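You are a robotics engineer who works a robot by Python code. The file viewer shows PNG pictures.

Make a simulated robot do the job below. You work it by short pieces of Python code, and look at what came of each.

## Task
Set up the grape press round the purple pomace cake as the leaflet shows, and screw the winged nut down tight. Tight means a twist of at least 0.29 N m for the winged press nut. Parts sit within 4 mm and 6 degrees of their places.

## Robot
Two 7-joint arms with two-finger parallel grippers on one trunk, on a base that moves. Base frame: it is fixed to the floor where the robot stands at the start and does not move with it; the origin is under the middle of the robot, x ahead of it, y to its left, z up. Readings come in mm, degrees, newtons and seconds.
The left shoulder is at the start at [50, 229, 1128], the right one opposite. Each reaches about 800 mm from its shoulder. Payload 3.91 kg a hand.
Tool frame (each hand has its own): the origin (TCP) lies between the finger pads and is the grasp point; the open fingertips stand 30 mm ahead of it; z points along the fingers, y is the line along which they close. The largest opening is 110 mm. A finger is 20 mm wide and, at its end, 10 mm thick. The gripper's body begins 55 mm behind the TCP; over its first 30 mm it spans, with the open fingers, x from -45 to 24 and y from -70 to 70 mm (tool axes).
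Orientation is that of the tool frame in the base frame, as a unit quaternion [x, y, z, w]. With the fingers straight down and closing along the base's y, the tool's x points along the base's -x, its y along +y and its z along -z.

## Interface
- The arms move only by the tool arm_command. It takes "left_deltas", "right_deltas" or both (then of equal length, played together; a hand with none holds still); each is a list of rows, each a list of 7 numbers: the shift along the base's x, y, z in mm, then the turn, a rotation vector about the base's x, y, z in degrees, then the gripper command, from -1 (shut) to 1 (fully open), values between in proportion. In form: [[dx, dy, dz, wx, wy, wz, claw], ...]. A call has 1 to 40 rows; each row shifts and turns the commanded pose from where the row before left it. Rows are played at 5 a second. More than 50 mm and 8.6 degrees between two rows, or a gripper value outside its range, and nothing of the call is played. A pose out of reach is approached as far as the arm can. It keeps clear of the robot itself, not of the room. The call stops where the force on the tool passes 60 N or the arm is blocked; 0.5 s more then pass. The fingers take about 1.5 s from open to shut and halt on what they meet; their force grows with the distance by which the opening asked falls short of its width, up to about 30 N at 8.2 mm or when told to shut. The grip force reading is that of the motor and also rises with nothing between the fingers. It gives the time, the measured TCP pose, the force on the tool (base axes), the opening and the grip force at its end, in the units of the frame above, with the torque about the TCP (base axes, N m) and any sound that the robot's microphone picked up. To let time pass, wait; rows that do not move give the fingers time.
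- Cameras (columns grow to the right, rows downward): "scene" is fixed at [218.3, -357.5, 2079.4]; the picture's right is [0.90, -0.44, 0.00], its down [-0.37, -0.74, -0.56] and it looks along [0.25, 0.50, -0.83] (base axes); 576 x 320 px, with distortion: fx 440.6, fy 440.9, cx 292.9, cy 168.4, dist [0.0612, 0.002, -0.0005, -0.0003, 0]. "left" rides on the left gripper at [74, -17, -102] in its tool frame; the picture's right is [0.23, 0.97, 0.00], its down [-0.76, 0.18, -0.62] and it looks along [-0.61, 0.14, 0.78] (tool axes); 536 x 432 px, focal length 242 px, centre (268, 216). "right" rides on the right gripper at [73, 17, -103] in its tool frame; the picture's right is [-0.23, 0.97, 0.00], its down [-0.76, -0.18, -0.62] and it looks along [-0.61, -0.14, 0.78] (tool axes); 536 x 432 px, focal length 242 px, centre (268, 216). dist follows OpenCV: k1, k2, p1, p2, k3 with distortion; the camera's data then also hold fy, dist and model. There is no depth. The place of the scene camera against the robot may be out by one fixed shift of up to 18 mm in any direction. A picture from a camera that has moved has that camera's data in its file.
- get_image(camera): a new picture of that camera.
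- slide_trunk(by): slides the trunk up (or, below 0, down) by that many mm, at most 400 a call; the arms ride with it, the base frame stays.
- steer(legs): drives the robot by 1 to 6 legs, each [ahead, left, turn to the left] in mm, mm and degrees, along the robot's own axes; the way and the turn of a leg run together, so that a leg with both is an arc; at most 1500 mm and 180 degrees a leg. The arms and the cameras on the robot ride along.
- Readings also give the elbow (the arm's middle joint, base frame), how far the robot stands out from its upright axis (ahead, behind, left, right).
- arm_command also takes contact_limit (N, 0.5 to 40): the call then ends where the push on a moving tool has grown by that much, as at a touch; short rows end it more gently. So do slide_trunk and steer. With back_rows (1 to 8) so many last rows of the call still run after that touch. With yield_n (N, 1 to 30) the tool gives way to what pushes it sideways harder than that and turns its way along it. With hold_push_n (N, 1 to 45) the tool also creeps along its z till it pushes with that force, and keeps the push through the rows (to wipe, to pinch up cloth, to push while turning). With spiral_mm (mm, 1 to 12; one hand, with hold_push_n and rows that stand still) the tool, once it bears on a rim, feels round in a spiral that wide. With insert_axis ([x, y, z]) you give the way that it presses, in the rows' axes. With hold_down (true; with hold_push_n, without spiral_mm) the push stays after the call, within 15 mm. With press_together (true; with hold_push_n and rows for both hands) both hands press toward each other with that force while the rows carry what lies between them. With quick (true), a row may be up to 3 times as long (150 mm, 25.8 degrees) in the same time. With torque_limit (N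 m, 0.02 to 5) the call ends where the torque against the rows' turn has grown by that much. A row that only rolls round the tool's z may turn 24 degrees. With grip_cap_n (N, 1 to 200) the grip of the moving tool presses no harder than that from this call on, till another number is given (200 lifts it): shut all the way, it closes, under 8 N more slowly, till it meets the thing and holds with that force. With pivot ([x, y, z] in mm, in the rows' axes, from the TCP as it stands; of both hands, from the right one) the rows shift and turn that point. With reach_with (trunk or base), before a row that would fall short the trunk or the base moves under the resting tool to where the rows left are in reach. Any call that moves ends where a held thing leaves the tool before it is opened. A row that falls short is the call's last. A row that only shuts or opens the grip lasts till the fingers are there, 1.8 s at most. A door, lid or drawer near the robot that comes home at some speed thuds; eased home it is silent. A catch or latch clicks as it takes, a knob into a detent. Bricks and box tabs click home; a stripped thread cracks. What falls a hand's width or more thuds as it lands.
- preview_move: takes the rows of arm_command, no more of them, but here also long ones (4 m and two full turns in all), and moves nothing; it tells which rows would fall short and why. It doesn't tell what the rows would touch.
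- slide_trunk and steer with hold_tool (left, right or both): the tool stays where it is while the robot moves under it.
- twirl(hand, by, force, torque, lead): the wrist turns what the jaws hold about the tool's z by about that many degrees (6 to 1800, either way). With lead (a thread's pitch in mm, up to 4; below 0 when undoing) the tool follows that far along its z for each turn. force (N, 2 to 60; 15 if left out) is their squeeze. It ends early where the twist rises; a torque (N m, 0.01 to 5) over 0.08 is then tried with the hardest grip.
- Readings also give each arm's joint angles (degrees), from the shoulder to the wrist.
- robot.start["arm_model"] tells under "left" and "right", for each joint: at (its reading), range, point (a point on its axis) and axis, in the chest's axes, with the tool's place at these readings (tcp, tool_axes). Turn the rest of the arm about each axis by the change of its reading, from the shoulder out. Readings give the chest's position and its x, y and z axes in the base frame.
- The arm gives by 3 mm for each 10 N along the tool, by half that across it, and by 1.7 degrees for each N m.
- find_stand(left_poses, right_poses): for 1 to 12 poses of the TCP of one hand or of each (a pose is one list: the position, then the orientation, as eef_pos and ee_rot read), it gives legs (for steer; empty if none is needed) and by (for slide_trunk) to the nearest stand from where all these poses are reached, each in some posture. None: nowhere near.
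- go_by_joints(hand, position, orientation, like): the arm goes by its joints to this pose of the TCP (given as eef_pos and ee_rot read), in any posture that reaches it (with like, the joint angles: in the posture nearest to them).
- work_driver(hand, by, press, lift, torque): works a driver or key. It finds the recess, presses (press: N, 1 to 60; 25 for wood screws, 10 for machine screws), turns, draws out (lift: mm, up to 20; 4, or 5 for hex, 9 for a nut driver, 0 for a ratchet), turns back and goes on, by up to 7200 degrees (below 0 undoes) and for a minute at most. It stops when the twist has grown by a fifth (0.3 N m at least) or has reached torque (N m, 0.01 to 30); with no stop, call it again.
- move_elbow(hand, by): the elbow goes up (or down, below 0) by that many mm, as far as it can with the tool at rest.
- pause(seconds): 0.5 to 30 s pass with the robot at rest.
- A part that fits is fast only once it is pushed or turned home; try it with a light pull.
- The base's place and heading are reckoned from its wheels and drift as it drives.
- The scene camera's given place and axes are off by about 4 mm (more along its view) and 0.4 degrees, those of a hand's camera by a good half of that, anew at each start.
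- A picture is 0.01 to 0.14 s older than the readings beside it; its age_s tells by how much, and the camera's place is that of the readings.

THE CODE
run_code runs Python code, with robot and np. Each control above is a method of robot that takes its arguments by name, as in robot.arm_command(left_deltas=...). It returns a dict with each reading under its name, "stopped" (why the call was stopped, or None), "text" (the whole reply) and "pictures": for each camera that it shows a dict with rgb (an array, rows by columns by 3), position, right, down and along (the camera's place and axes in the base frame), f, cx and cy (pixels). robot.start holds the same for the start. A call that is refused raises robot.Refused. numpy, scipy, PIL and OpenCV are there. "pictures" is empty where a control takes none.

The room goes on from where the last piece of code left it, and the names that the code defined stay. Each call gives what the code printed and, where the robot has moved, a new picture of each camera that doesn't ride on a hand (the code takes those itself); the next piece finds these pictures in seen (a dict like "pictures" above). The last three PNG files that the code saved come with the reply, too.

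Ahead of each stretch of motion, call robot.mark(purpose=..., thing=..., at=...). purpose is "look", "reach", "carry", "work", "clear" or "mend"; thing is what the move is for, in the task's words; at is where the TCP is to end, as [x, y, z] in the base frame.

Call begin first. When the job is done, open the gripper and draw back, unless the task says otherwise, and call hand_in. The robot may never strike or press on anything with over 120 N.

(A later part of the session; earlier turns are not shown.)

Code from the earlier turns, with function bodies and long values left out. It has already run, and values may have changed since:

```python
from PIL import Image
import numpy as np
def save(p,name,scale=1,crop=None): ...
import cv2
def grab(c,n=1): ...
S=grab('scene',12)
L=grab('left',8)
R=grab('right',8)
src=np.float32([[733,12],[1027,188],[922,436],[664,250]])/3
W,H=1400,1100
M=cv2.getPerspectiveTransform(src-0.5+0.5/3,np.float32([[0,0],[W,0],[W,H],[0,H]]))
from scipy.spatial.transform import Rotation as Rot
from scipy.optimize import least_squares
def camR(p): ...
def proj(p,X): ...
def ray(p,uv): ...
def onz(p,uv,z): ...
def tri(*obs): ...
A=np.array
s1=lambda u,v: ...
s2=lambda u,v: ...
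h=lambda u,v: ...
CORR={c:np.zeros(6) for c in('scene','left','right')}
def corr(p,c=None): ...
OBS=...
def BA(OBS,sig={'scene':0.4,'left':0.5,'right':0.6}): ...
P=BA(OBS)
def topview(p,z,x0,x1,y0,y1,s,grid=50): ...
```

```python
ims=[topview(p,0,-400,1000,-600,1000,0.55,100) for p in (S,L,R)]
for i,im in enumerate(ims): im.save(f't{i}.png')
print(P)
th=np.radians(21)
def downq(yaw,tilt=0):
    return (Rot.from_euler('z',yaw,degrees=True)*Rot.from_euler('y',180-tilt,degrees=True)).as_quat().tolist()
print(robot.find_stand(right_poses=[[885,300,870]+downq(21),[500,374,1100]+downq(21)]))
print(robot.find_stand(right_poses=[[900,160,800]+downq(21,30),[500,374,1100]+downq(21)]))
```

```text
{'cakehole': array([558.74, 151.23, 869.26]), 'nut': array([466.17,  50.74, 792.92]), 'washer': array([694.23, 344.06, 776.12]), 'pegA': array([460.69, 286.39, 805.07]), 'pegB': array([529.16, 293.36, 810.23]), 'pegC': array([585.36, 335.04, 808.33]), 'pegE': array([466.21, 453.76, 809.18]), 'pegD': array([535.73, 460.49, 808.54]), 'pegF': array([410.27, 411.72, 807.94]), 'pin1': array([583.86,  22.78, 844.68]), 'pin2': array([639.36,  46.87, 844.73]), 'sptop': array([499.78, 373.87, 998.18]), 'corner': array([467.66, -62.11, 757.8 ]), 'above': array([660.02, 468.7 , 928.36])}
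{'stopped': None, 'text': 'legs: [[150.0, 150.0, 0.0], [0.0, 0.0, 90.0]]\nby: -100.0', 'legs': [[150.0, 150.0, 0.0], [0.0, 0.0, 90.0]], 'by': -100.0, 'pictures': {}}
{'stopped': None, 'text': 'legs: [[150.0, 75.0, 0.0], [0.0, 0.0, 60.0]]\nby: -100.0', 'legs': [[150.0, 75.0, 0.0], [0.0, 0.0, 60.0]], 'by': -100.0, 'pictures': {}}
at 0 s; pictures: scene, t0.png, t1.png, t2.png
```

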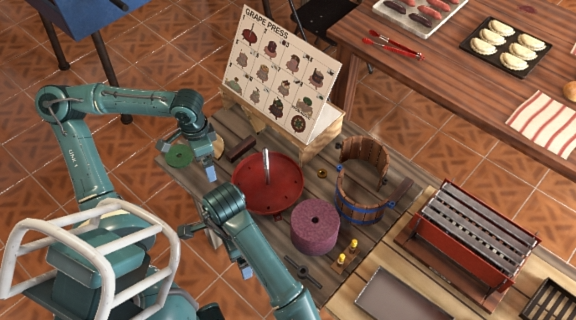

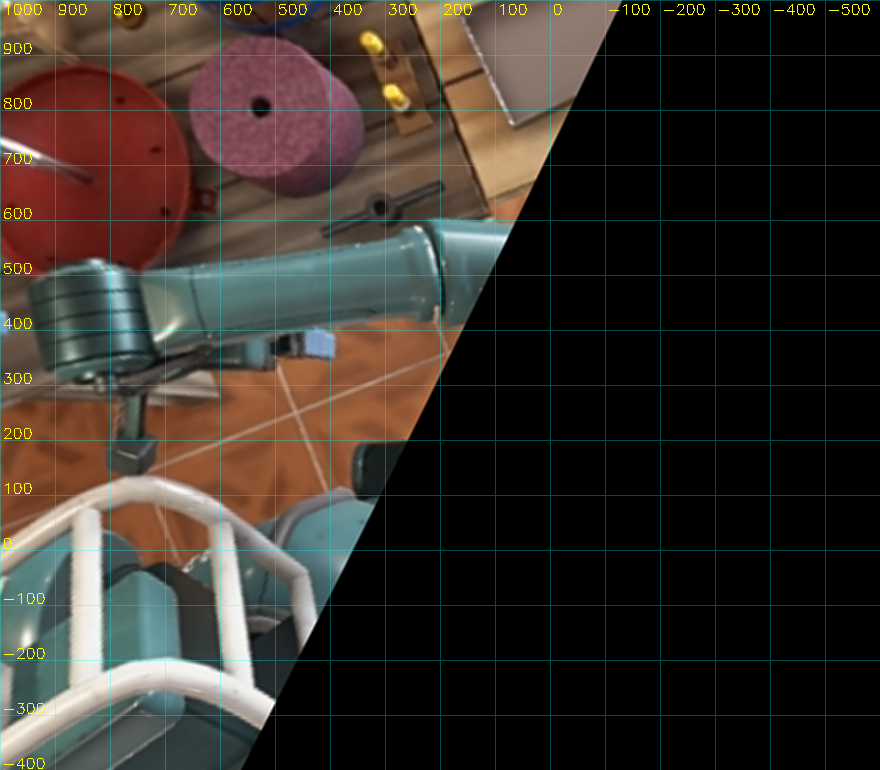

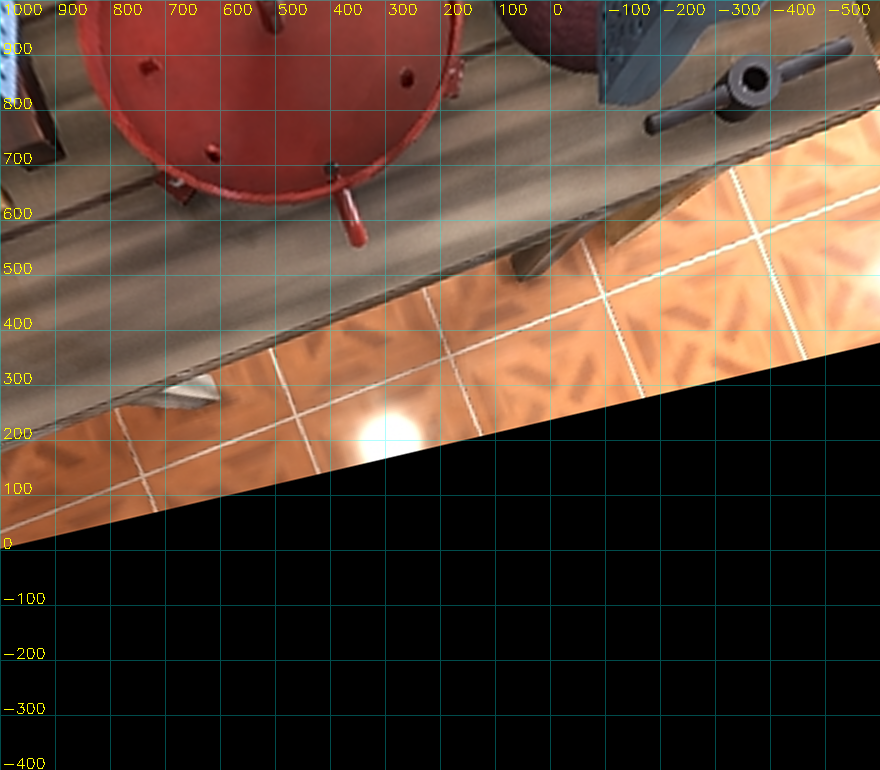

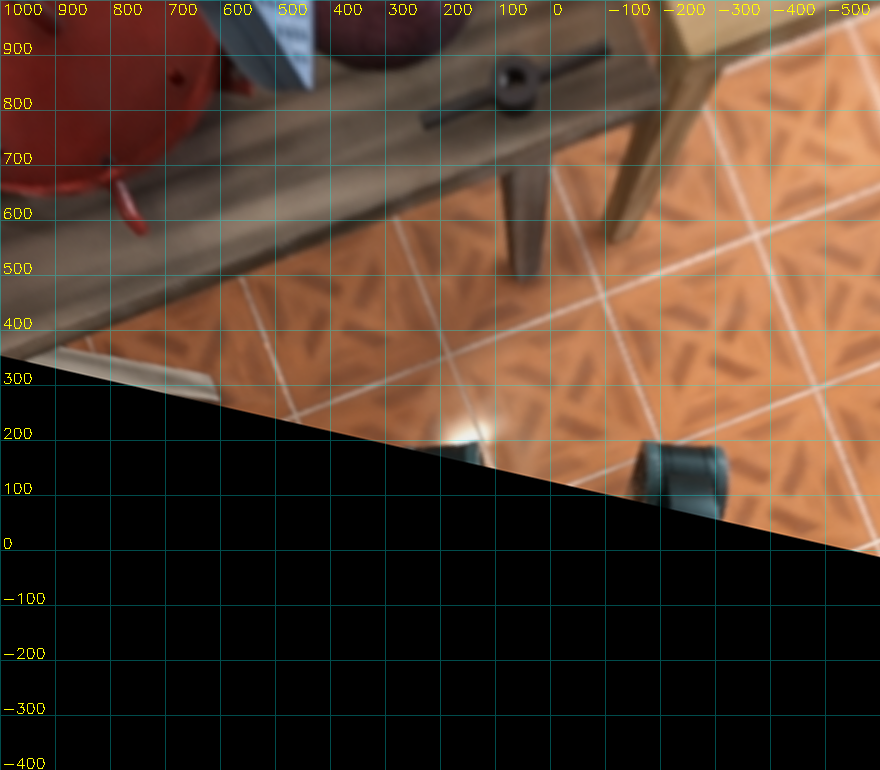

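```python
TH=21.5
def T2B(p,th=None):
    return Rot.from_euler('z',TH if th is None else th,degrees=True).apply(A(p,float))
def B2T(p): return Rot.from_euler('z',-TH,degrees=True).apply(A(p,float))
for k,v in P.items(): print(k,B2T(v))
Sc,Lc,Rc=corr(S),corr(L),corr(R)
ZT=764
def g(name,p,uv,z): print(name,B2T(onz(p,uv,z)))
g('dark bottom L',Sc,s1(562,343),ZT); g('dark bottom R',Sc,s1(860,573),ZT); g('dark bottom mid',Sc,s1(785,328),ZT)
for z in (880,890,900):
    g('dark top L',Sc,s1(587,172),z); g('dark top R',Sc,s1(915,425),z); g('dark top mid',Sc,s1(830,152),z)
    g('blue top L',Sc,s1(588,395),z); g('blue top R',Sc,s1(943,638),z); g('blue top mid',Sc,s1(680,675),z)
g('blue eye L',Sc,s1(556,377),885);g('blue eye R',Sc,s1(979,668),885)
g('block2 far',Sc,s1(1100,455),794);g('block2 far',Sc,s1(1155,487),794)
g('shelf leg R',Sc,s1(245,375),ZT);g('shelf leg L',Lc,(200+1135/5,90+575/5),ZT)
for z in (870,885,900): g('shelf corner',Sc,s1(272,245),z)
g('hp2 corner',Sc,s2(862,275),ZT); g('hp2 pt',Sc,s2(728,48),ZT+12); g('hp2 pt',Sc,s2(925,215),ZT+12)
g('edge',Lc,h(982,92),ZT);g('edge',Lc,h(130,229),ZT)
save(S,'s1.png',5,(0,130,300,320))
save(S,'s2.png',14,(205,70,310,170))
```

```text
cakehole [575.29 -64.07 869.26]
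nut [ 452.32 -123.64  792.92]
washer [772.02  65.68 776.12]
pegA [533.6   97.62 805.07]
pegB [599.86  79.01 810.23]
pegC [667.42  97.19 808.33]
pegE [600.08 251.32 809.18]
pegD [667.22 232.1  808.54]
pegF [532.62 232.71 807.94]
pin1 [ 551.58 -192.79  844.68]
pin2 [ 612.06 -190.72  844.73]
sptop [602.03 164.68 998.18]
corner [ 412.35 -229.19  757.8 ]
above [785.88 194.19 928.36]
dark bottom L [855.55  50.31 764.  ]
dark bottom R [ 848.5  -119.73  764.  ]
dark bottom mid [929.88 -18.62 764.  ]
dark top L [861.58  55.87 880.  ]
dark top R [ 850.75 -121.68  880.  ]
dark top mid [939.62 -13.59 880.  ]
blue top L [773.07 -15.48 880.  ]
blue top R [ 777.42 -187.55  880.  ]
blue top mid [ 695.55 -122.64  880.  ]
dark top L [854.94  51.86 890.  ]
dark top R [ 844.2 -124.2  890. ]
dark top mid [932.32 -17.02 890.  ]
blue top L [767.17 -18.89 890.  ]
blue top R [ 771.48 -189.52  890.  ]
blue top mid [ 690.31 -125.15  890.  ]
dark top L [848.3   47.85 900.  ]
dark top R [ 837.65 -126.72  900.  ]
dark top mid [925.03 -20.44 900.  ]
blue top L [761.28 -22.3  900.  ]
blue top R [ 765.55 -191.48  900.  ]
blue top mid [ 685.06 -127.66  900.  ]
blue eye L [768.21  -2.13 885.  ]
blue eye R [ 772.92 -206.38  885.  ]
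block2 far [ 947.99 -167.38  794.  ]
block2 far [ 950.19 -193.75  794.  ]
shelf leg R [746.15 143.92 764.  ]
shelf leg L [746.92 539.9  764.  ]
shelf corner [748.33 133.6  870.  ]
shelf corner [739.87 126.66 885.  ]
shelf corner [731.41 119.72 900.  ]
hp2 corner [747.01 360.65 764.  ]
hp2 pt [796.05 499.9  776.  ]
hp2 pt [786.31 356.89 776.  ]
edge [415.42 559.85 764.  ]
edge [ 412.83 -224.74  764.  ]
at 0 s; pictures: s1.png, s2.png
```

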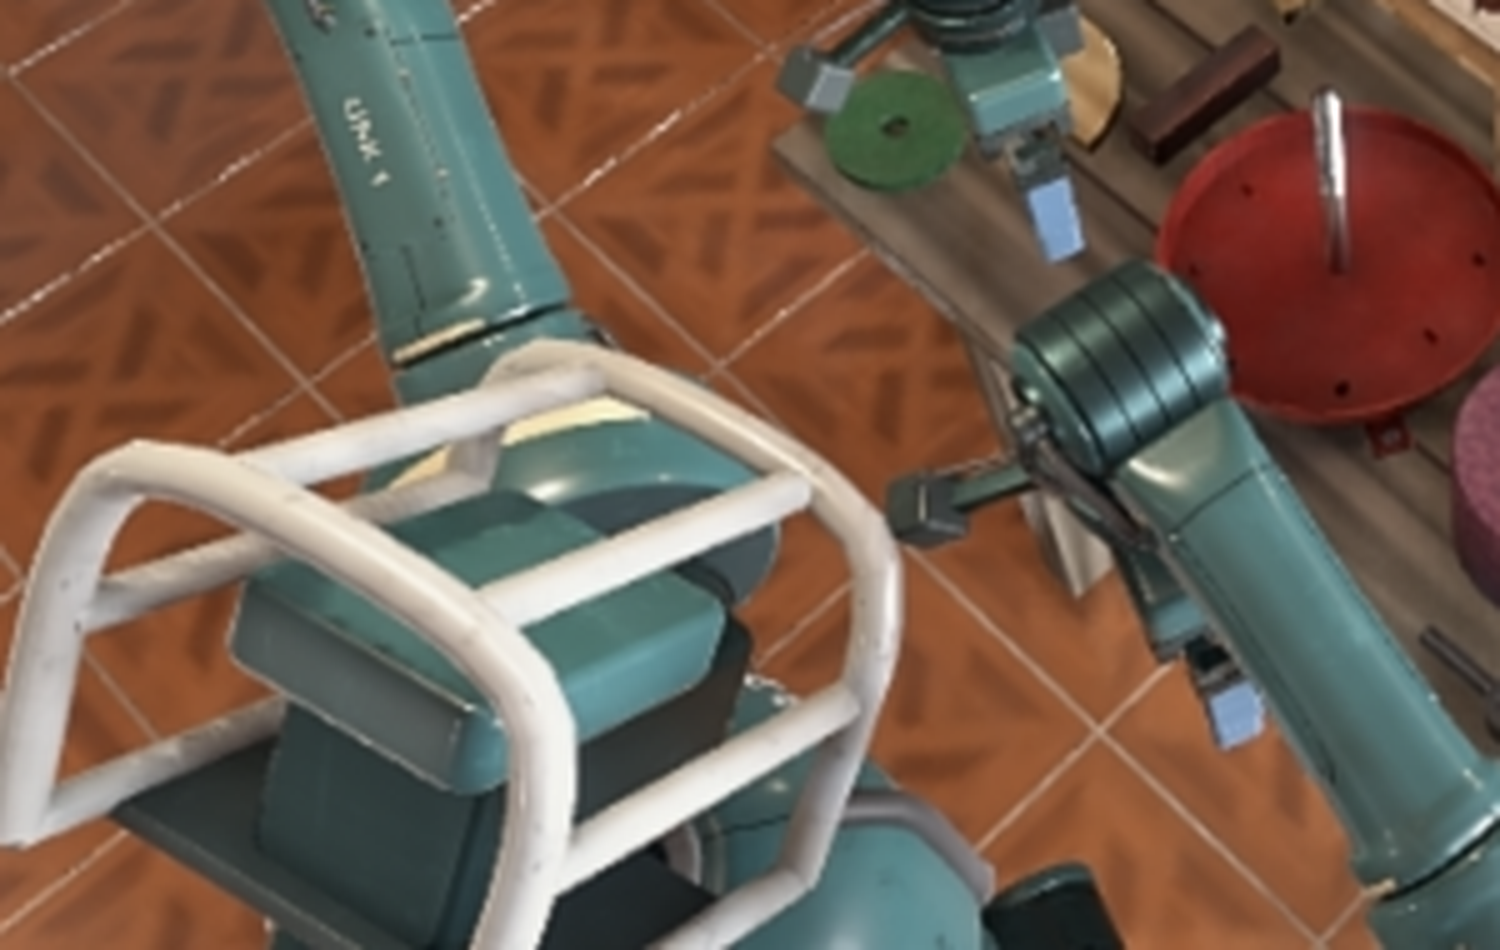

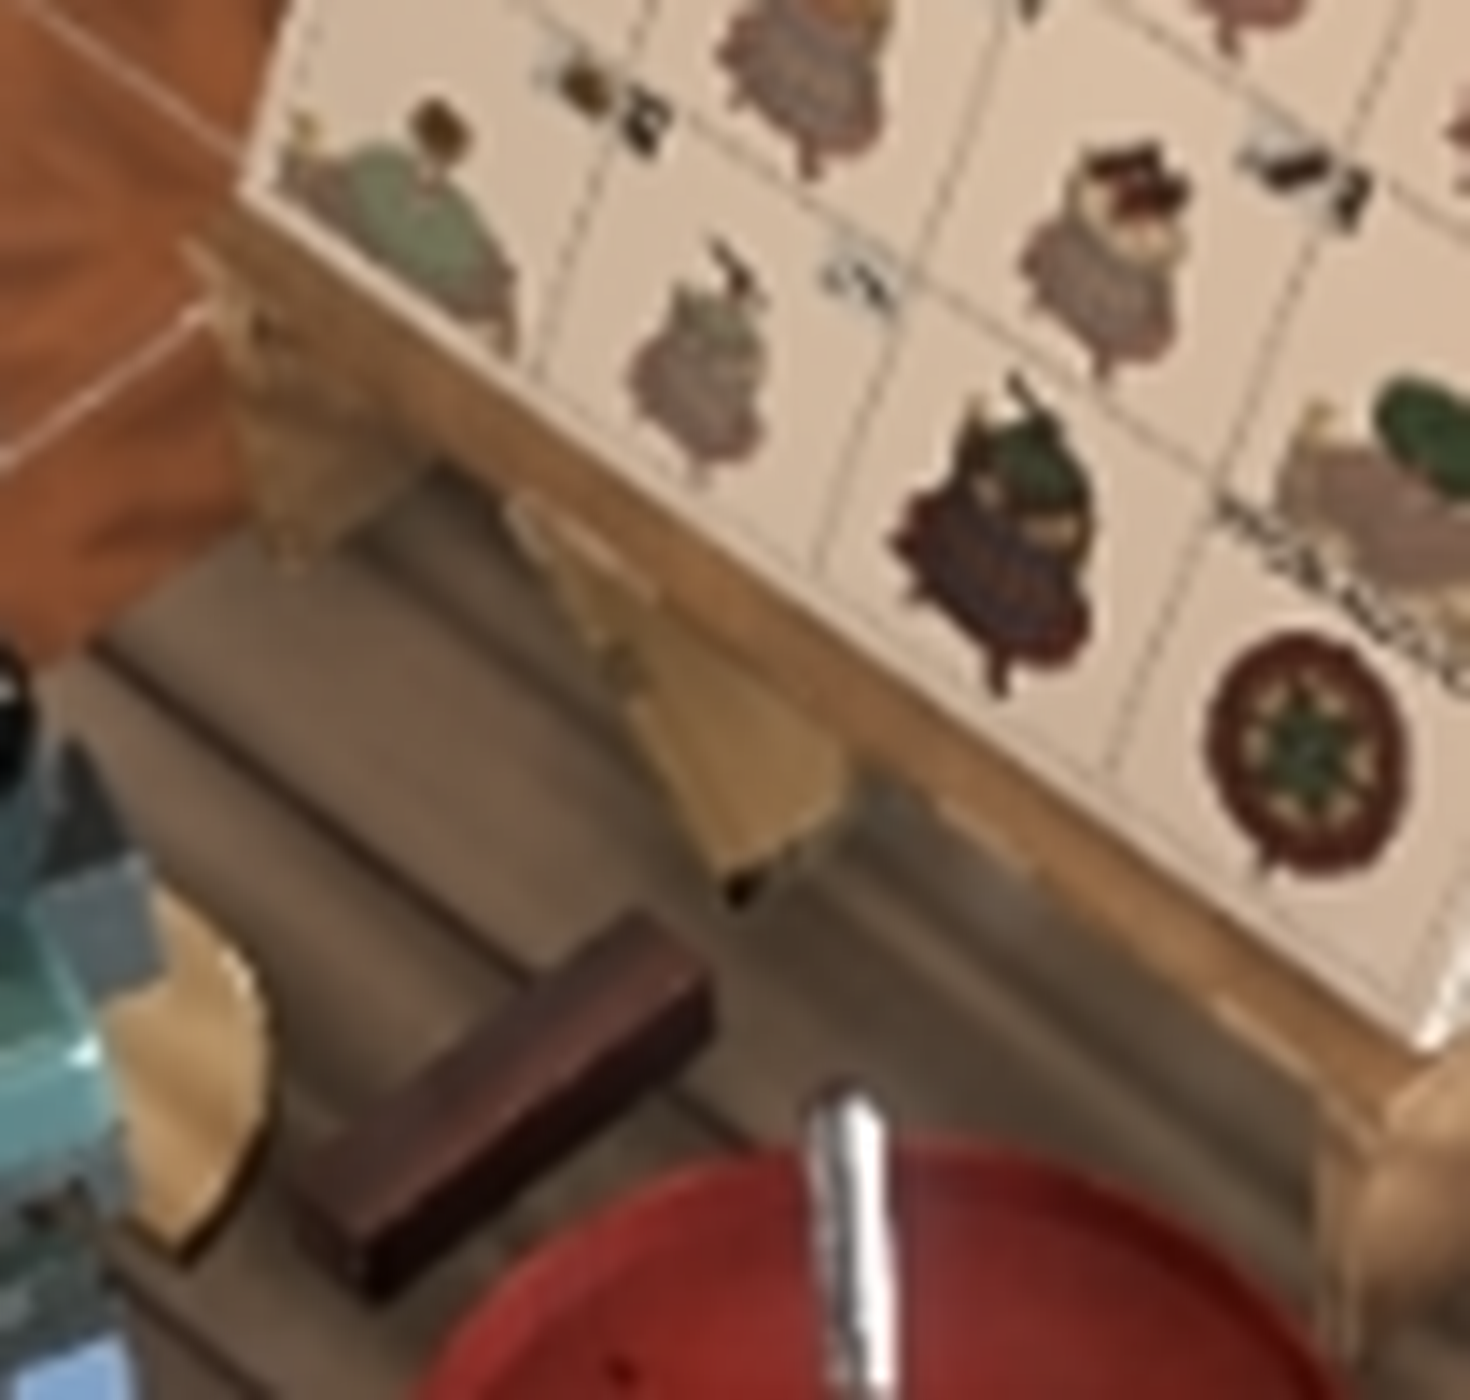

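```python
AM=robot.start['arm_model']
def rotm(ax,a):
    x,y,z=ax;K=A([[0,-z,y],[z,0,-x],[-y,x,0]]);return np.eye(3)+np.sin(a)*K+(1-np.cos(a))*K@K
def fk(hand,q):
    m=AM[hand];Rm=np.eye(3);t=np.zeros(3);pts=[];axs=[]
    for i in range(7):
        p=A(m['point'][i]);ax=A(m['axis'][i]);ax=ax/np.linalg.norm(ax)
        pts.append(Rm@p+t);axs.append(Rm@ax)
        Ri=rotm(ax,np.radians(q[i]-m['at'][i])); t=Rm@(p-Ri@p)+t; Rm=Rm@Ri
    return Rm@A(m['tcp'])+t, Rm@A(m['tool_axes']).T, A(pts),A(axs)
def ik(hand,p,Rm,q0,wq=0.02):
    lo,hi=A(AM[hand]['range']).T; q0=np.clip(A(q0,float),lo+3.1,hi-3.1)
    def f(q):
        t,Rq,_,_=fk(hand,q); return np.r_[t-p,200*Rot.from_matrix(Rq@Rm.T).as_rotvec(),wq*(q-q0)]
    def J(q):
        t,Rq,pts,axs=fk(hand,q); k=np.pi/180
        return np.vstack([np.cross(axs,t-pts).T*k,200*axs.T*k,wq*np.eye(7)])
    s=least_squares(f,q0,J,bounds=(lo+3,hi-3),max_nfev=60); return s.x,np.linalg.norm(s.fun[:6])
def ori(yaw,tilt=0,roll=0):
    # fingers down, leaning by tilt toward azimuth yaw; roll about own axis (0: camera on the side opposite to yaw)
    return Rot.from_euler('z',yaw,degrees=True)*Rot.from_euler('y',180-tilt,degrees=True)*Rot.from_euler('z',-roll,degrees=True)
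rng=np.random.default_rng(0)
def ikst(hand,stand,p,o,n=8,q0=None):
    Rz=Rot.from_euler('z',stand[2],degrees=True); c=A([stand[0],stand[1],stand[3]])
    pc=Rz.inv().apply(A(p,float)-c); Rm=(Rz.inv()*o).as_matrix(); lo,hi=A(AM[hand]['range']).T; best=None
    for k in range(n):
        s=(AM[hand]['at'] if q0 is None else q0) if k==0 else lo+(hi-lo)*(0.15+0.7*rng.random(7))
        q,e=ik(hand,pc,Rm,s); mg=min((q-lo).min(),(hi-q).min()); sc=max(e,.5)*10-mg
        if best is None or sc<best[0]: best=(sc,q,e,mg,Rz.apply(fk(hand,q)[2][3])+c)
    return best[1:]
tests=[('right','dark mid',[937,-35,865],ori(0)),('right','dark -34',[925,-83,865],ori(-34)),('right','dark -56 tilt',[900,-106,865],ori(34,20,90)),
('right','block2',[890,-180,800],ori(0,0)),('right','nut',[452,-124,800],ori(0)),('right','place dark',[686,165,910],ori(0)),('right','pin',[600,267,980],ori(0)),('right','top',[600,165,1050],ori(0)),
('left','green',[480,490,800],ori(0)),('left','hp2',[800,420,800],ori(-20,68,180)),('left','top',[600,165,1050],ori(0)),
('left','cakeL',[575-27,-64+73,860],ori(-70,32,180)),('right','cakeR',[575+27,-64-73,860],ori(110,32,180)),
('left','cakeL up',[600-27,165+73,1110],ori(-70,32,180)),('right','cakeR up',[600+27,165-73,1110],ori(110,32,180))]
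for st in ([200,100,0,1128],[220,90,15,1128]):
    print(st)
    for hd,nm,p,o in tests:
        q,e,mg,el=ikst(hd,st,p,o,5); print(f'{nm:14s}',q.round(),round(e,1),round(mg),el.round())
```

```text
[200, 100, 0, 1128]
dark mid       [  85.   -4. -113.    8.  111.  -70.   12.] 63.0 6 [ 556.  -87. 1092.]
dark -34       [  82.   -7.   72.    8.  109.   75. -146.] 50.6 6 [ 558. -108. 1092.]
dark -56 tilt  [  71.    8.  -32.   27.   42.  -76. -119.] 0.1 25 [ 546. -164. 1041.]
block2         [ 78.  -1.  93.  11.  91.  71. 169.] 33.7 3 [ 553. -146. 1060.]
nut            [  40.   66.  -73.  140. -125.   86. -107.] 0.0 4 [ 348. -404. 1022.]
place dark     [  88.   -0.  -93.   69.  -90.   86. -111.] 0.0 23 [ 560. -107. 1119.]
pin            [ 96. -15. -89.  67. -84.  91. -97.] 0.0 8 [ 542.  -28. 1160.]
top            [100.   3. -81.  87. -80. 100. -95.] 0.0 15 [ 555. -127. 1186.]
green          [-28.  63.  13. 126.  61. -90.  26.] 0.0 18 [203. 607. 997.]
hp2            [ 55.  58. -88.  82. -63. -11. -39.] 0.0 59 [ 398.  582. 1026.]
top            [ 112.   27.  -95.  105.  -70.   90. -103.] 0.0 25 [ 514.  453. 1235.]
cakeL          [  95.   11. -116.  115. -122.   41.   50.] 0.1 29 [ 557.  373. 1148.]
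cakeR          [ 71.  64. -85. 102. -69.  71. -80.] 0.0 42 [ 394. -400. 1080.]
cakeL up       [ 89.  57. -57. 124. -73.  84.   1.] 0.0 20 [ 434.  579. 1134.]
cakeR up       [ 95.  27. -71.  92. -63.  87. -40.] 0.0 28 [ 534. -251. 1161.]
[220, 90, 15, 1128]
dark mid       [ 79.   7.   9.   8.  -8. -86.   7.] 5.9 6 [ 633.  -76. 1091.]
dark -34       [  83.   25.  -91.   27.  -89.   83. -129.] 0.0 25 [ 634. -151. 1093.]
dark -56 tilt  [  88.   51. -103.   69.  -86.   56.   89.] 0.0 44 [ 590. -283. 1115.]
block2         [ 70.   0.  77.  43. 113.  84. 153.] 0.0 19 [ 616.  -62. 1028.]
nut            [  41.   81.  -85.  141. -122.   71. -101.] 45.3 3 [ 450. -399. 1078.]
place dark     [ 87.  21. -91.  91. -93.  88. -95.] 0.0 27 [ 638. -132. 1112.]
pin            [ 95.   3. -88.  86. -86.  93. -81.] 0.0 22 [ 625.  -32. 1153.]
top            [109.  21. -91. 104. 109. -92.  98.] 0.0 23 [ 623. -134. 1224.]
green          [ 43.  71. -64. 119.  69. -80.  31.] 0.0 25 [ 218.  624. 1049.]
hp2            [  57.   39.  -84.   71.   -8.    1. -102.] 0.0 62 [368. 553. 991.]
top            [-63. 144.  81. 118. 111. -68.  65.] 97.1 3 [ 393.  546. 1244.]
cakeL          [ 19. -12. -52. 108.  23. -99. 160.] 0.0 11 [334. 273. 849.]
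cakeR          [ 12.  92. -35. 119. -66.  60. -80.] 0.0 25 [ 424. -414. 1130.]
cakeL up       [-46. 139.  66. 116. -45.  54. -24.] 0.0 8 [ 336.  554. 1293.]
cakeR up       [ 121.   50. -101.  110.  -48.   69.  -38.] 0.0 34 [ 566. -285. 1236.]
at 0 s; pictures: none, as the robot has not moved
```

```python
ST=dict(robot.start)
GR={'left':1.0,'right':1.0}
RT=Rot.from_euler('z',TH,degrees=True)
def upd(r,show=True,hands=('left','right')):
    global ST
    ST.update({k:v for k,v in r.items() if k!='pictures'})
    if show:
        print('stopped:',r['stopped'],'| t',r.get('clock'))
        for hd in hands:
            p,o=pose(hd); M=o.as_matrix()
            print(' ',hd,'p',p,'z',np.array2string(M[:,2],precision=3),'xaz',round(np.degrees(np.arctan2(M[1,0],M[0,0])),1),'F',B2T(ST[hd+'_contact_force']).round(1),'T',B2T(ST[hd+'_wrist_torque']),'w',ST[hd+'_grip_width'],'gf',ST[hd+'_grip_force'],'\n     q',ST[hd+'_joint angles'],'elb',B2T(ST[hd+'_elbow']).round())
        known=('clock','left_','right_','trunk travel','robot x','stands out','chest ')
        ex=[l for l in r['text'].split('\n') if not l.startswith(known)]
        if ex: print('  >>',ex)
    return r
def pose(hd): return B2T(ST[hd+'_eef_pos']), RT.inv()*Rot.from_quat(ST[hd+'_ee_rot'])
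def mark(purpose,thing,at): robot.mark(purpose=purpose,thing=thing,at=[float(x) for x in T2B(at)])
d=T2B([200,130,0])[:2]; a=np.radians(TH+28)
V=A([[np.sin(a),-(1-np.cos(a))],[1-np.cos(a),np.sin(a)]])/a
al=np.linalg.solve(V,d); print(d,al)
mark('reach','purple pomace cake',[442,287,1206])
r=upd(robot.steer(legs=[[float(al[0]),float(al[1]),TH+28]])); print(r['text'])
def grab(c,n=6):
    ps=[robot.get_image(camera=c)['pictures'][c] for _ in range(n)]
    p=dict(ps[-1]); p['rgb']=np.mean([np.asarray(q['rgb'],float) for q in ps],0).round().astype(np.uint8); p['cam']=c
    for k in('position','right','down','along'): p[k]=B2T(p[k])
    if c!='scene': p['tcp']=pose(c)
    return p
L1=grab('left');R1=grab('right');S1=grab('scene',10)
save(L1,'l.png',2);save(R1,'r.png',2)
```

```text
[138.44 194.25] [213.63 122.22]
stopped: None | t 2.9
  left p [ 322.4   563.34 1155.4 ] z [ 0.    -0.002 -1.   ] xaz -151.1 F [ 0.9  0.3 -1.3] T [ 0.   -0.02  0.01] w 110.0 gf 0.2 
     q [2.2, 123.8, 24.8, 117.4, 132.2, -94.8, 36.3] elb [  26.  586. 1307.]
  right p [ 443.08  294.82 1206.  ] z [ 0.  0. -1.] xaz -151.2 F [ 0.8 -0.7  0.1] T [-0.04  0.01  0.02] w 110.0 gf 0.0 
     q [114.7, 5.8, -63.3, 95.8, -59.9, 113.7, -77.7] elb [ 608.   81. 1266.]
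clock: 2.9
left_eef_pos: [93.5, 642.3, 1155.4]
left_ee_rot: [-0.426, 0.905, -0.001, 0.0]
left_contact_force: [0.7, 0.6, -1.3]
left_wrist_torque: [0.01, -0.02, 0.01]
left_grip_width: 110.0
left_grip_force: 0.2
left_joint angles: [2.2, 123.8, 24.8, 117.4, 132.2, -94.8, 36.3]
left_elbow: [-191.0, 554.5, 1307.3]
right_eef_pos: [304.2, 436.7, 1206.0]
right_ee_rot: [-0.425, 0.905, 0.0, 0.0]
right_contact_force: [1.0, -0.4, 0.1]
right_wrist_torque: [-0.04, 0.0, 0.02]
right_grip_width: 110.0
right_grip_force: 0.0
right_joint angles: [114.7, 5.8, -63.3, 95.8, -59.9, 113.7, -77.7]
right_elbow: [536.2, 298.5, 1266.1]
trunk travel left (down, up): [-348.0, 155.0]
robot x, y, heading: [138.7, 203.2, 50.2]
stands out: [393.0, 295.0, 557.0, 301.0]
chest position: [139.9, 200.7, 1128.2]
chest axes: [[0.6394, 0.7689, -0.0003], [-0.7689, 0.6394, -0.0002], [0.0001, 0.0003, 1.0]]
at 3 s; pictures: scene, l.png, r.png
```

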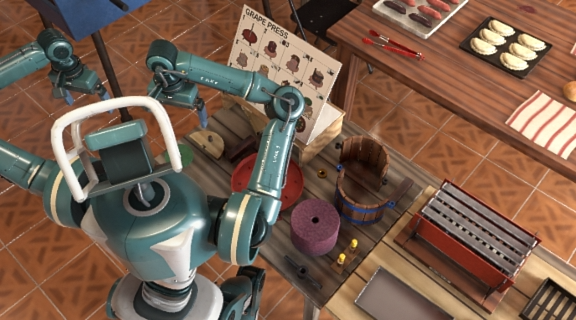

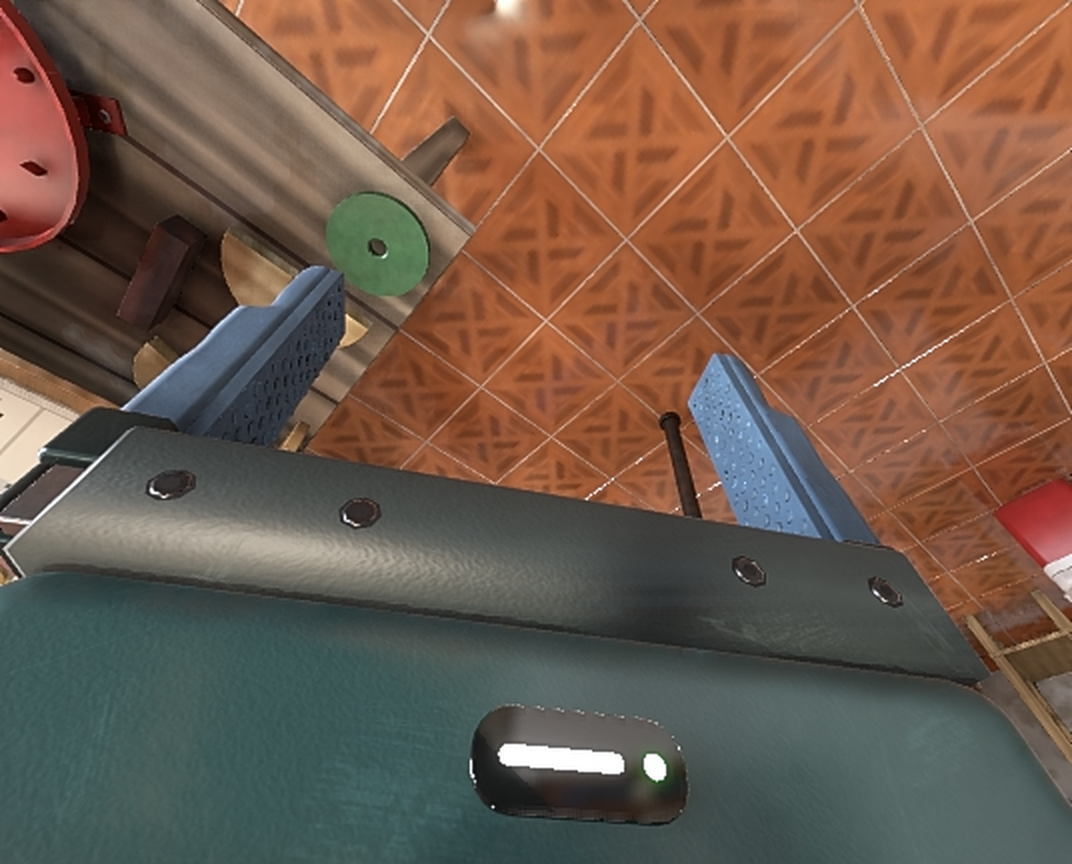

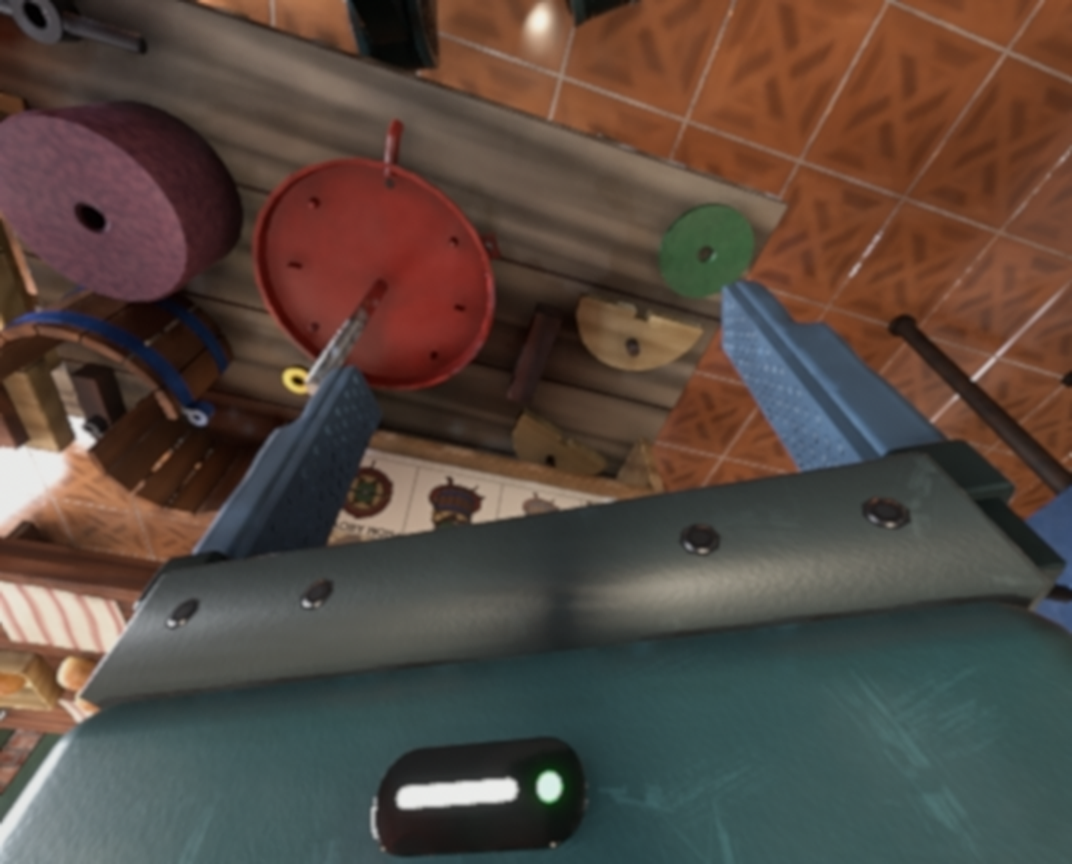

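```python
from scipy.spatial.transform import Slerp
def toT(p):
    q=dict(p)
    for k in('position','right','down','along'): q[k]=B2T(p[k])
    return q
S0,L0,R0=toT(S),toT(L),toT(R)
def onplane(p,uv,ax,val):
    d=ray(p,uv); o=A(p['position'],float); return o+d*(val-o[ax])/d[ax]
Sc=corr(S0)
LC=A([onplane(Sc,A([733,12])/3,1,530),onplane(Sc,A([1027,188])/3,1,145),onplane(Sc,A([922,436])/3,1,145),onplane(Sc,A([664,250])/3,1,530)]);print(LC)
# camera mounts in tool frame
MOUNT={}
for p in (L1,R1):
    t,o=p['tcp']; MOUNT[p['cam']]=(o.inv().apply(p['position']-t),o.inv().apply(camR(p)))
print(MOUNT)
def vcam(hd,t,o):
    m=MOUNT[hd]; M=o.apply(m[1]); return dict(position=A(t,float)+o.apply(m[0]),right=M[0],down=M[1],along=M[2],f=241.5,cx=268.,cy=216.,cam=hd)
def dense(p0,o0,wps,v,w,blend):
    ps=[A(p0,float)]+[A(x[0],float) for x in wps]; os_=[o0]+[x[1] for x in wps]
    c=[max(np.linalg.norm(ps[i+1]-ps[i])/v,np.degrees((os_[i+1]*os_[i].inv()).magnitude())/w,1e-3) for i in range(len(wps))]
    s=np.r_[0,np.cumsum(c)]; ss=np.linspace(0,s[-1],1200); ps=A(ps)
    lin=lambda x:np.stack([np.interp(x,s,ps[:,k]) for k in range(3)],-1)
    Pp=lin(ss)
    for i in range(1,len(ps)-1):
        b=wps[i-1][2] if len(wps[i-1])>2 else blend
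        if b<=0: continue
        f0=min(.5,b/max(np.linalg.norm(ps[i]-ps[i-1]),1e-6))*c[i-1]; f1=min(.5,b/max(np.linalg.norm(ps[i+1]-ps[i]),1e-6))*c[i]
        m=(ss>s[i]-f0)&(ss<s[i]+f1); t=((ss[m]-s[i]+f0)/(f0+f1))[:,None]
        Pp[m]=(1-t)**2*lin(s[i]-f0)+2*t*(1-t)*ps[i]+t*t*lin(s[i]+f1)
    Oo=Slerp(s,Rot.concatenate(os_))(np.clip(ss,0,s[-1]))
    dc=np.maximum(np.linalg.norm(np.diff(Pp,axis=0),axis=1)/v,np.degrees((Oo[1:]*Oo[:-1].inv()).magnitude())/w)+1e-9
    return np.r_[0,np.cumsum(dc)],Pp,Oo
def prof(total,ease=True):
    n=1
    while True:
        i=np.arange(n); wv=np.minimum(1,np.minimum((i+1)/2.5,(n-i)/3.0)) if ease else np.ones(n)
        if wv.sum()>=total: return np.r_[0,np.cumsum(wv)]/wv.sum()
        n+=1
def gcmd(wd): return float(np.clip(wd/55-1,-1,1))
def plan(left=None,right=None,gl=None,gr=None,v=42,w=7.5,blend=40,ease=True,start=None):
    D={}
    for hd,wp in(('left',left),('right',right)):
        if wp is not None: D[hd]=dense(*((start or {}).get(hd) or pose(hd)),wp,v,w,blend)
    fr=prof(max(d[0][-1] for d in D.values()),ease); out={}; tr={}
    for hd,(s,Pp,Oo) in D.items():
        x=np.clip(fr*s[-1],0,s[-1]); Pn=np.stack([np.interp(x,s,Pp[:,k]) for k in range(3)],-1); On=Slerp(s,Oo)(x)
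        gg={'left':gl,'right':gr}[hd]; gv=GR[hd] if gg is None else gcmd(gg)
        out[hd+'_deltas']=[[*map(float,T2B(Pn[i+1]-Pn[i])),*map(float,T2B(np.degrees((On[i+1]*On[i].inv()).as_rotvec()))),gv] for i in range(len(x)-1)]
        tr[hd]=(Pn,On)
    plan.tr=tr
    return out
def run(rows,**kw):
    r=robot.arm_command(**rows,**kw)
    for hd in('left','right'):
        if hd+'_deltas' in rows: GR[hd]=rows[hd+'_deltas'][-1][6]
    return upd(r,hands=[hd for hd in('left','right') if hd+'_deltas' in rows])
def prev(rows):
    r=robot.preview_move(**rows); print(len(next(iter(rows.values()))),'rows;',r['text']); return r
def stand():
    c=B2T(ST['chest position']); return [c[0],c[1],ST['robot x, y, heading'][2]-TH,c[2]]
print(stand())
im=L1['rgb'].copy()
for t,o,col in (([620,330,1130],ori(0,42),(255,255,0)),([600,330,1110],ori(0,50),(0,255,0))):
    c=vcam('left',t,o); uv=proj(c,LC); print(c['position'],uv,proj(c,[815,415,800]),ikst('left',stand(),t,o,1))
    cv2.polylines(im,[uv.astype(np.int32)],True,col,1)
Image.fromarray(im).save('l.png')
```

```text
[[ 891.15  530.   1165.05]
 [ 926.19  145.   1132.6 ]
 [ 778.93  145.    859.24]
 [ 745.13  530.    915.65]]
{'left': (array([  73.48,  -17.66, -102.71]), array([[ 0.23,  0.97, -0.  ],
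       [-0.76,  0.18, -0.62],
       [-0.61,  0.14,  0.78]])), 'right': (array([  73.38,   18.11, -104.  ]), array([[-0.23,  0.97, -0.  ],
       [-0.76, -0.18, -0.62],
       [-0.61, -0.14,  0.78]]))}
[np.float64(203.72221396425167), np.float64(135.46128427526313), 28.700000000000003, np.float64(1128.1999999999998)]
[ 496.67  312.34 1157.16] [[352.31 277.17]
 [127.77 222.71]
 [135.85  -4.36]
 [426.04  93.62]] [330.2   40.18] (array([-63.  , 144.  ,  86.42, 119.  ,  78.39, -57.59,  61.5 ]), np.float64(52.61963112027774), np.float64(3.0000000000000284), array([ 263.48,  618.54, 1246.34]))
[ 474.09  312.34 1119.73] [[346.42 264.14]
 [135.98 209.8 ]
 [131.26 -20.55]
 [431.37  90.51]] [337.7   21.92] (array([-63.  , 144.  ,  83.2 , 125.84,  65.38, -57.01,  72.93]), np.float64(35.35359501705279), np.float64(3.0000000000000284), array([ 263.85,  618.83, 1245.31]))
at 3 s; pictures: l.png
```

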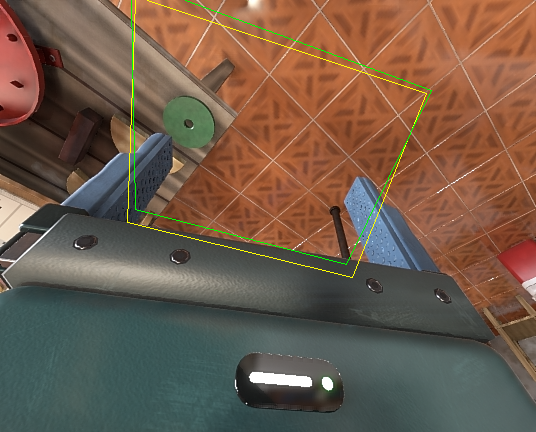

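```python
lookL=([590,330,1110],ori(0,52))
preR=([635,-175,1010],ori(115,30,180))
rows=plan(left=[lookL],right=[([600,20,1170],ori(150,10,180)),preR],blend=120); r=prev(rows); print({k:v for k,v in r.items() if k not in('text',)})
def ikq(hd,p,o,q0,st=None):
    st=st or stand(); Rz=Rot.from_euler('z',st[2],degrees=True); c=A([st[0],st[1],st[3]])
    q,e=ik(hd,Rz.inv().apply(A(p,float)-c),(Rz.inv()*o).as_matrix(),q0); return q.round(),round(e,1),(Rz.apply(fk(hd,q)[2][3])+c).round()
def fkT(hd,q,st=None):
    st=st or stand(); Rz=Rot.from_euler('z',st[2],degrees=True); c=A([st[0],st[1],st[3]]); t,M,pts,_=fk(hd,q)
    return Rz.apply(t)+c,Rz*Rot.from_matrix(M),Rz.apply(pts)+c
for q0 in ([80,45,-80,110,-100,60,-120],[80,45,-80,110,80,-60,80],[40,45,-50,110,-130,60,-120]):
    q,e,el=ikq('left',*lookL,q0); print(q,e,el)
    for s in np.linspace(0,1,7):
        t,o,pts=fkT('left',A(ST['left_joint angles'])*(1-s)+q*s); print('   ',t.round(),pts[3].round())
for xr in (0,180):
  for q0 in ([80,20,-90,100,-100,60,0],[80,20,-90,100,80,-60,0],[80,20,-90,100,80,-60,160]):
    print(xr,ikq('left',[575-33,-64+71,860],ori(-65,30,xr),q0),ikq('left',[600-33,165+71,1110],ori(-65,30,xr),q0))
```

```text
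16 rows; left hand would fall short: row 14, 15, 16 (row 14: joint 1, 2 at its end (1 is at the shoulder); short by 13.0 mm and 2.0 degrees; the last pose is in reach with the trunk moved by 100.0 mm; with reach_with the robot looks for a place from which the rows are in reach)
{'stopped': None, 'left hand would fall short': 'row 14, 15, 16 (row 14: joint 1, 2 at its end (1 is at the shoulder); short by 13.0 mm and 2.0 degrees; the last pose is in reach with the trunk moved by 100.0 mm; with reach_with the robot looks for a place from which the rows are in reach)', 'pictures': {}}
[ 101.   27.  -79.  124. -122.   79. -108.] 0.0 [ 323.  603. 1184.]
    [ 323.  563. 1157.] [  26.  588. 1308.]
    [ 389.  702. 1180.] [ -14.  613. 1226.]
    [ 448.  730. 1253.] [   0.  639. 1144.]
    [ 500.  608. 1307.] [  64.  659. 1088.]
    [ 521.  416. 1265.] [ 157.  666. 1078.]
    [ 539.  311. 1147.] [ 251.  649. 1115.]
    [ 591.  328. 1115.] [ 323.  602. 1186.]
[104.  28. -82. 124.  59. -77.  74.] 0.0 [ 318.  603. 1197.]
    [ 323.  563. 1157.] [  26.  588. 1308.]
    [ 314.  616. 1124.] [ -15.  612. 1227.]
    [ 349.  629. 1082.] [  -1.  638. 1145.]
    [ 423.  599. 1060.] [  63.  660. 1091.]
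    [ 504.  529. 1070.] [ 155.  667. 1084.]
    [ 564.  432. 1097.] [ 247.  651. 1125.]
    [ 592.  334. 1115.] [ 316.  604. 1199.]
[  79.   20.  -59.  124. -133.   97. -121.] 0.0 [ 354.  579. 1082.]
    [ 323.  563. 1157.] [  26.  588. 1308.]
    [ 404.  699. 1183.] [  -9.  618. 1222.]
    [ 460.  717. 1260.] [   7.  642. 1133.]
    [ 495.  589. 1295.] [  68.  656. 1063.]
    [ 511.  414. 1227.] [ 161.  654. 1030.]
    [ 542.  329. 1114.] [ 263.  630. 1038.]
    [ 592.  336. 1107.] [ 352.  580. 1082.]
0 (array([  32.,  -20.,  -70.,   92., -147.,   86.,  169.]), np.float64(15.0), array([333., 326., 889.])) (array([ 128.,   16., -105.,  101.,  -45.,   52.,  160.]), np.float64(0.0), array([ 318.,  536., 1310.]))
0 (array([ 72., -19., -97.,  89.,  64., -60.,  18.]), np.float64(0.0), array([ 434.,  386., 1039.])) (array([ 98.,  15., -72., 101., 104., -78.,  -4.]), np.float64(0.0), array([ 371.,  560., 1177.]))
0 (array([  78.,  -20., -101.,   89.,   69.,  -54.,   21.]), np.float64(0.0), array([ 441.,  385., 1067.])) (array([ 92.,  13., -65., 101.,  99., -84.,  -3.]), np.float64(0.0), array([ 381.,  553., 1148.]))
180 (array([  72.,  -19.,  -97.,   89., -116.,   60.,   18.]), np.float64(0.0), array([ 434.,  386., 1039.])) (array([ 98.,  15., -72., 101., -76.,  78.,  -4.]), np.float64(0.0), array([ 371.,  560., 1177.]))
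180 (array([ 32., -20., -70.,  92.,  33., -86., 169.]), np.float64(15.0), array([333., 326., 889.])) (array([ 128.,   16., -105.,  101.,  135.,  -52.,  160.]), np.float64(0.0), array([ 318.,  536., 1310.]))
180 (array([ 32., -20., -70.,  92.,  33., -86., 169.]), np.float64(15.0), array([333., 326., 889.])) (array([115.,  18., -91., 101., 120., -63., 169.]), np.float64(0.0), array([ 341.,  558., 1255.]))
at 3 s; pictures: scene
```

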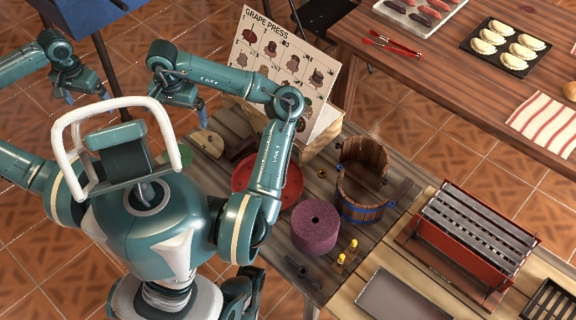

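```python
mark('reach','purple pomace cake',preR[0])
run(plan(right=[([600,20,1170],ori(150,10,0)*Rot.identity() if False else ori(150,10,180)),preR],blend=120))
mark('look','leaflet',lookL[0])
def gbj(hd,p,o,like):
    return upd(robot.go_by_joints(hand=hd,position=[float(x) for x in T2B(p)],orientation=[float(x) for x in (RT*o).as_quat()],like=[float(x) for x in like]),hands=[hd])
gbj('left',*lookL,[95,25,-75,124,55,-80,70])
L2=grab('left',10);R2=grab('right');S2=grab('scene',10)
im=Image.fromarray(L2['rgb']).crop((110,0,460,290)).rotate(180);im.resize((im.width*4,im.height*4),Image.LANCZOS).save('l.png');save(R2,'r.png',2)
```

```text
stopped: None | t 6.6
  right p [ 633.89 -174.68 1008.2 ] z [-0.214  0.457 -0.863] xaz 115.1 F [-0.9  0.1  0.6] T [-0.02 -0.02 -0.03] w 110.0 gf 0.0 
     q [101.9, 115.9, -88.5, 108.6, -59.9, 103.2, -86.4] elb [ 394. -350. 1101.]
  >> ["right joints allow a turn about the tool's z of: [310.0, -90.0]"]
Traceback (most recent call last):
  File "code11", line 7, in <module>
    gbj('left',*lookL,[95,25,-75,124,55,-80,70])
    ~~~^^^^^^^^^^^^^^^^^^^^^^^^^^^^^^^^^^^^^^^^^
  File "code11", line 6, in gbj
    return upd(robot.go_by_joints(hand=hd,position=[float(x) for x in T2B(p)],orientation=[float(x) for x in (RT*o).as_quat()],like=[float(x) for x in like]),hands=[hd])
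               ~~~~~~~~~~~~~~~~~~^^^^^^^^^^^^^^^^^^^^^^^^^^^^^^^^^^^^^^^^^^^^^^^^^^^^^^^^^^^^^^^^^^^^^^^^^^^^^^^^^^^^^^^^^^^^^^^^^^^^^^^^^^^^^^^^^^^^^^^^^^^^
Refused: it found no way there; nothing moved
at 7 s; pictures: scene
```

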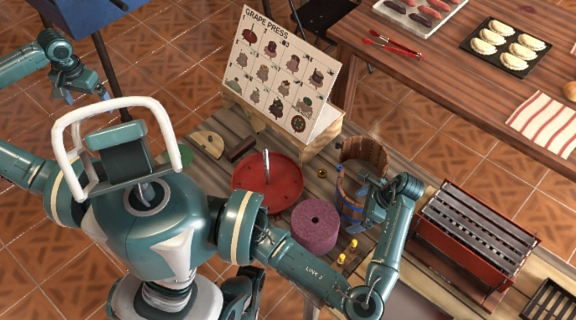

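```python
def jpath(hd,q):
    q0=A(ST[hd+'_joint angles']); ts=A([fkT(hd,q0*(1-s)+q*s)[0] for s in np.linspace(0,1,30)])
    d=ts[-1]-ts[0]; d/=np.linalg.norm(d); e=ts-ts[0]; dev=np.linalg.norm(e-np.outer(e@d,d),axis=1).max()
    return round(min(ts[0,2],ts[-1,2])-ts[:,2].min()),round(dev),round(np.linalg.norm(np.diff(ts,axis=0),axis=1).sum())
for lk in (lookL,([600,320,1075],ori(0,58)),([620,300,1075],ori(0,56))):
    print(lk[0],proj(vcam('left',*lk),LC).round().tolist())
    for q0 in ([60,25,-50,124,45,-80,70],[80,25,-65,124,55,-80,70],[105,28,-82,124,59,-77,74],[125,28,-95,124,70,-60,74],[145,28,-110,124,80,-50,74]):
        q,e,el=ikq('left',*lk,q0); print('  ',q,e,el,jpath('left',q))
R2=grab('right');S2=grab('scene',10);save(R2,'r.png',2)
```

```text
[590, 330, 1110] [[344.0, 257.0], [140.0, 204.0], [133.0, -25.0], [430.0, 88.0]]
   [ 78.  19. -58. 124.  47. -97.  58.] 0.0 [ 354.  576. 1078.] (84, 156, 583)
   [ 89.  24. -68. 124.  53. -89.  65.] 0.0 [ 339.  595. 1129.] (71, 144, 562)
   [104.  28. -83. 124.  59. -76.  74.] 0.0 [ 317.  603. 1199.] (51, 130, 541)
   [121.  27. -99. 124.  64. -63.  82.] 0.0 [ 291.  587. 1272.] (35, 117, 523)
   [ 135.   24. -113.  124.   67.  -50.   88.] 0.0 [ 269.  555. 1329.] (22, 108, 508)
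[600, 320, 1075] [[349.0, 261.0], [144.0, 205.0], [127.0, -36.0], [453.0, 95.0]]
   [ 72.  20. -64. 127.  33. -91.  60.] 0.0 [ 346.  574. 1045.] (84, 181, 628)
   [ 83.  24. -73. 127.  38. -85.  69.] 0.0 [ 340.  593. 1098.] (71, 168, 609)
   [ 99.  26. -88. 127.  43. -75.  80.] 0.0 [ 329.  600. 1171.] (51, 154, 591)
   [ 114.   25. -101.  127.   46.  -65.   91.] 0.0 [ 317.  587. 1239.] (37, 142, 574)
   [ 125.   22. -112.  127.   47.  -57.  100.] 0.0 [ 305.  563. 1291.] (22, 134, 560)
[620, 300, 1075] [[365.0, 271.0], [151.0, 214.0], [141.0, -35.0], [479.0, 99.0]]
   [ 74.  14. -65. 121.  34. -92.  60.] 0.0 [ 367.  555. 1053.] (89, 189, 668)
   [ 85.  18. -74. 121.  40. -85.  69.] 0.0 [ 362.  573. 1105.] (74, 174, 646)
   [ 99.  20. -88. 121.  46. -75.  80.] 0.0 [ 351.  579. 1177.] (48, 159, 623)
   [ 114.   19. -101.  121.   50.  -64.   90.] 0.0 [ 337.  565. 1247.] (31, 145, 603)
   [ 126.   16. -112.  121.   52.  -55.   99.] 0.0 [ 323.  539. 1300.] (17, 135, 585)
at 7 s; pictures: r.png
```

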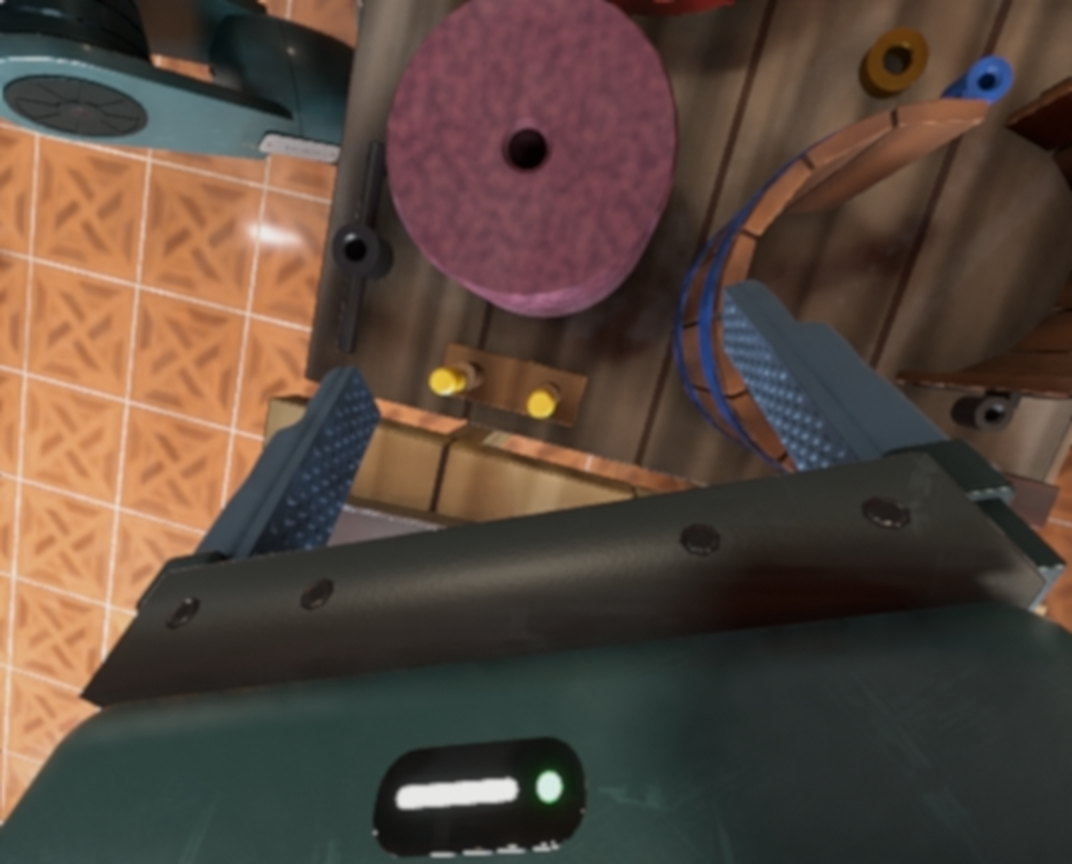

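```python
lookL=([590,325,1105],ori(0,51))
mark('look','leaflet',lookL[0])
gbj('left',*lookL,[121,27,-99,124,64,-63,82])
L2=grab('left',10)
im=Image.fromarray(L2['rgb']).crop((110,0,460,290)).rotate(180);im.resize((im.width*4,im.height*4),Image.LANCZOS).save('l.png')
```

```text
Traceback (most recent call last):
  File "code13", line 4, in <module>
    gbj('left',*lookL,[121,27,-99,124,64,-63,82])
    ~~~^^^^^^^^^^^^^^^^^^^^^^^^^^^^^^^^^^^^^^^^^^
  File "code11", line 6, in gbj
    return upd(robot.go_by_joints(hand=hd,position=[float(x) for x in T2B(p)],orientation=[float(x) for x in (RT*o).as_quat()],like=[float(x) for x in like]),hands=[hd])
               ~~~~~~~~~~~~~~~~~~^^^^^^^^^^^^^^^^^^^^^^^^^^^^^^^^^^^^^^^^^^^^^^^^^^^^^^^^^^^^^^^^^^^^^^^^^^^^^^^^^^^^^^^^^^^^^^^^^^^^^^^^^^^^^^^^^^^^^^^^^^^^
Refused: it found no way there; nothing moved
at 7 s; pictures: scene
```

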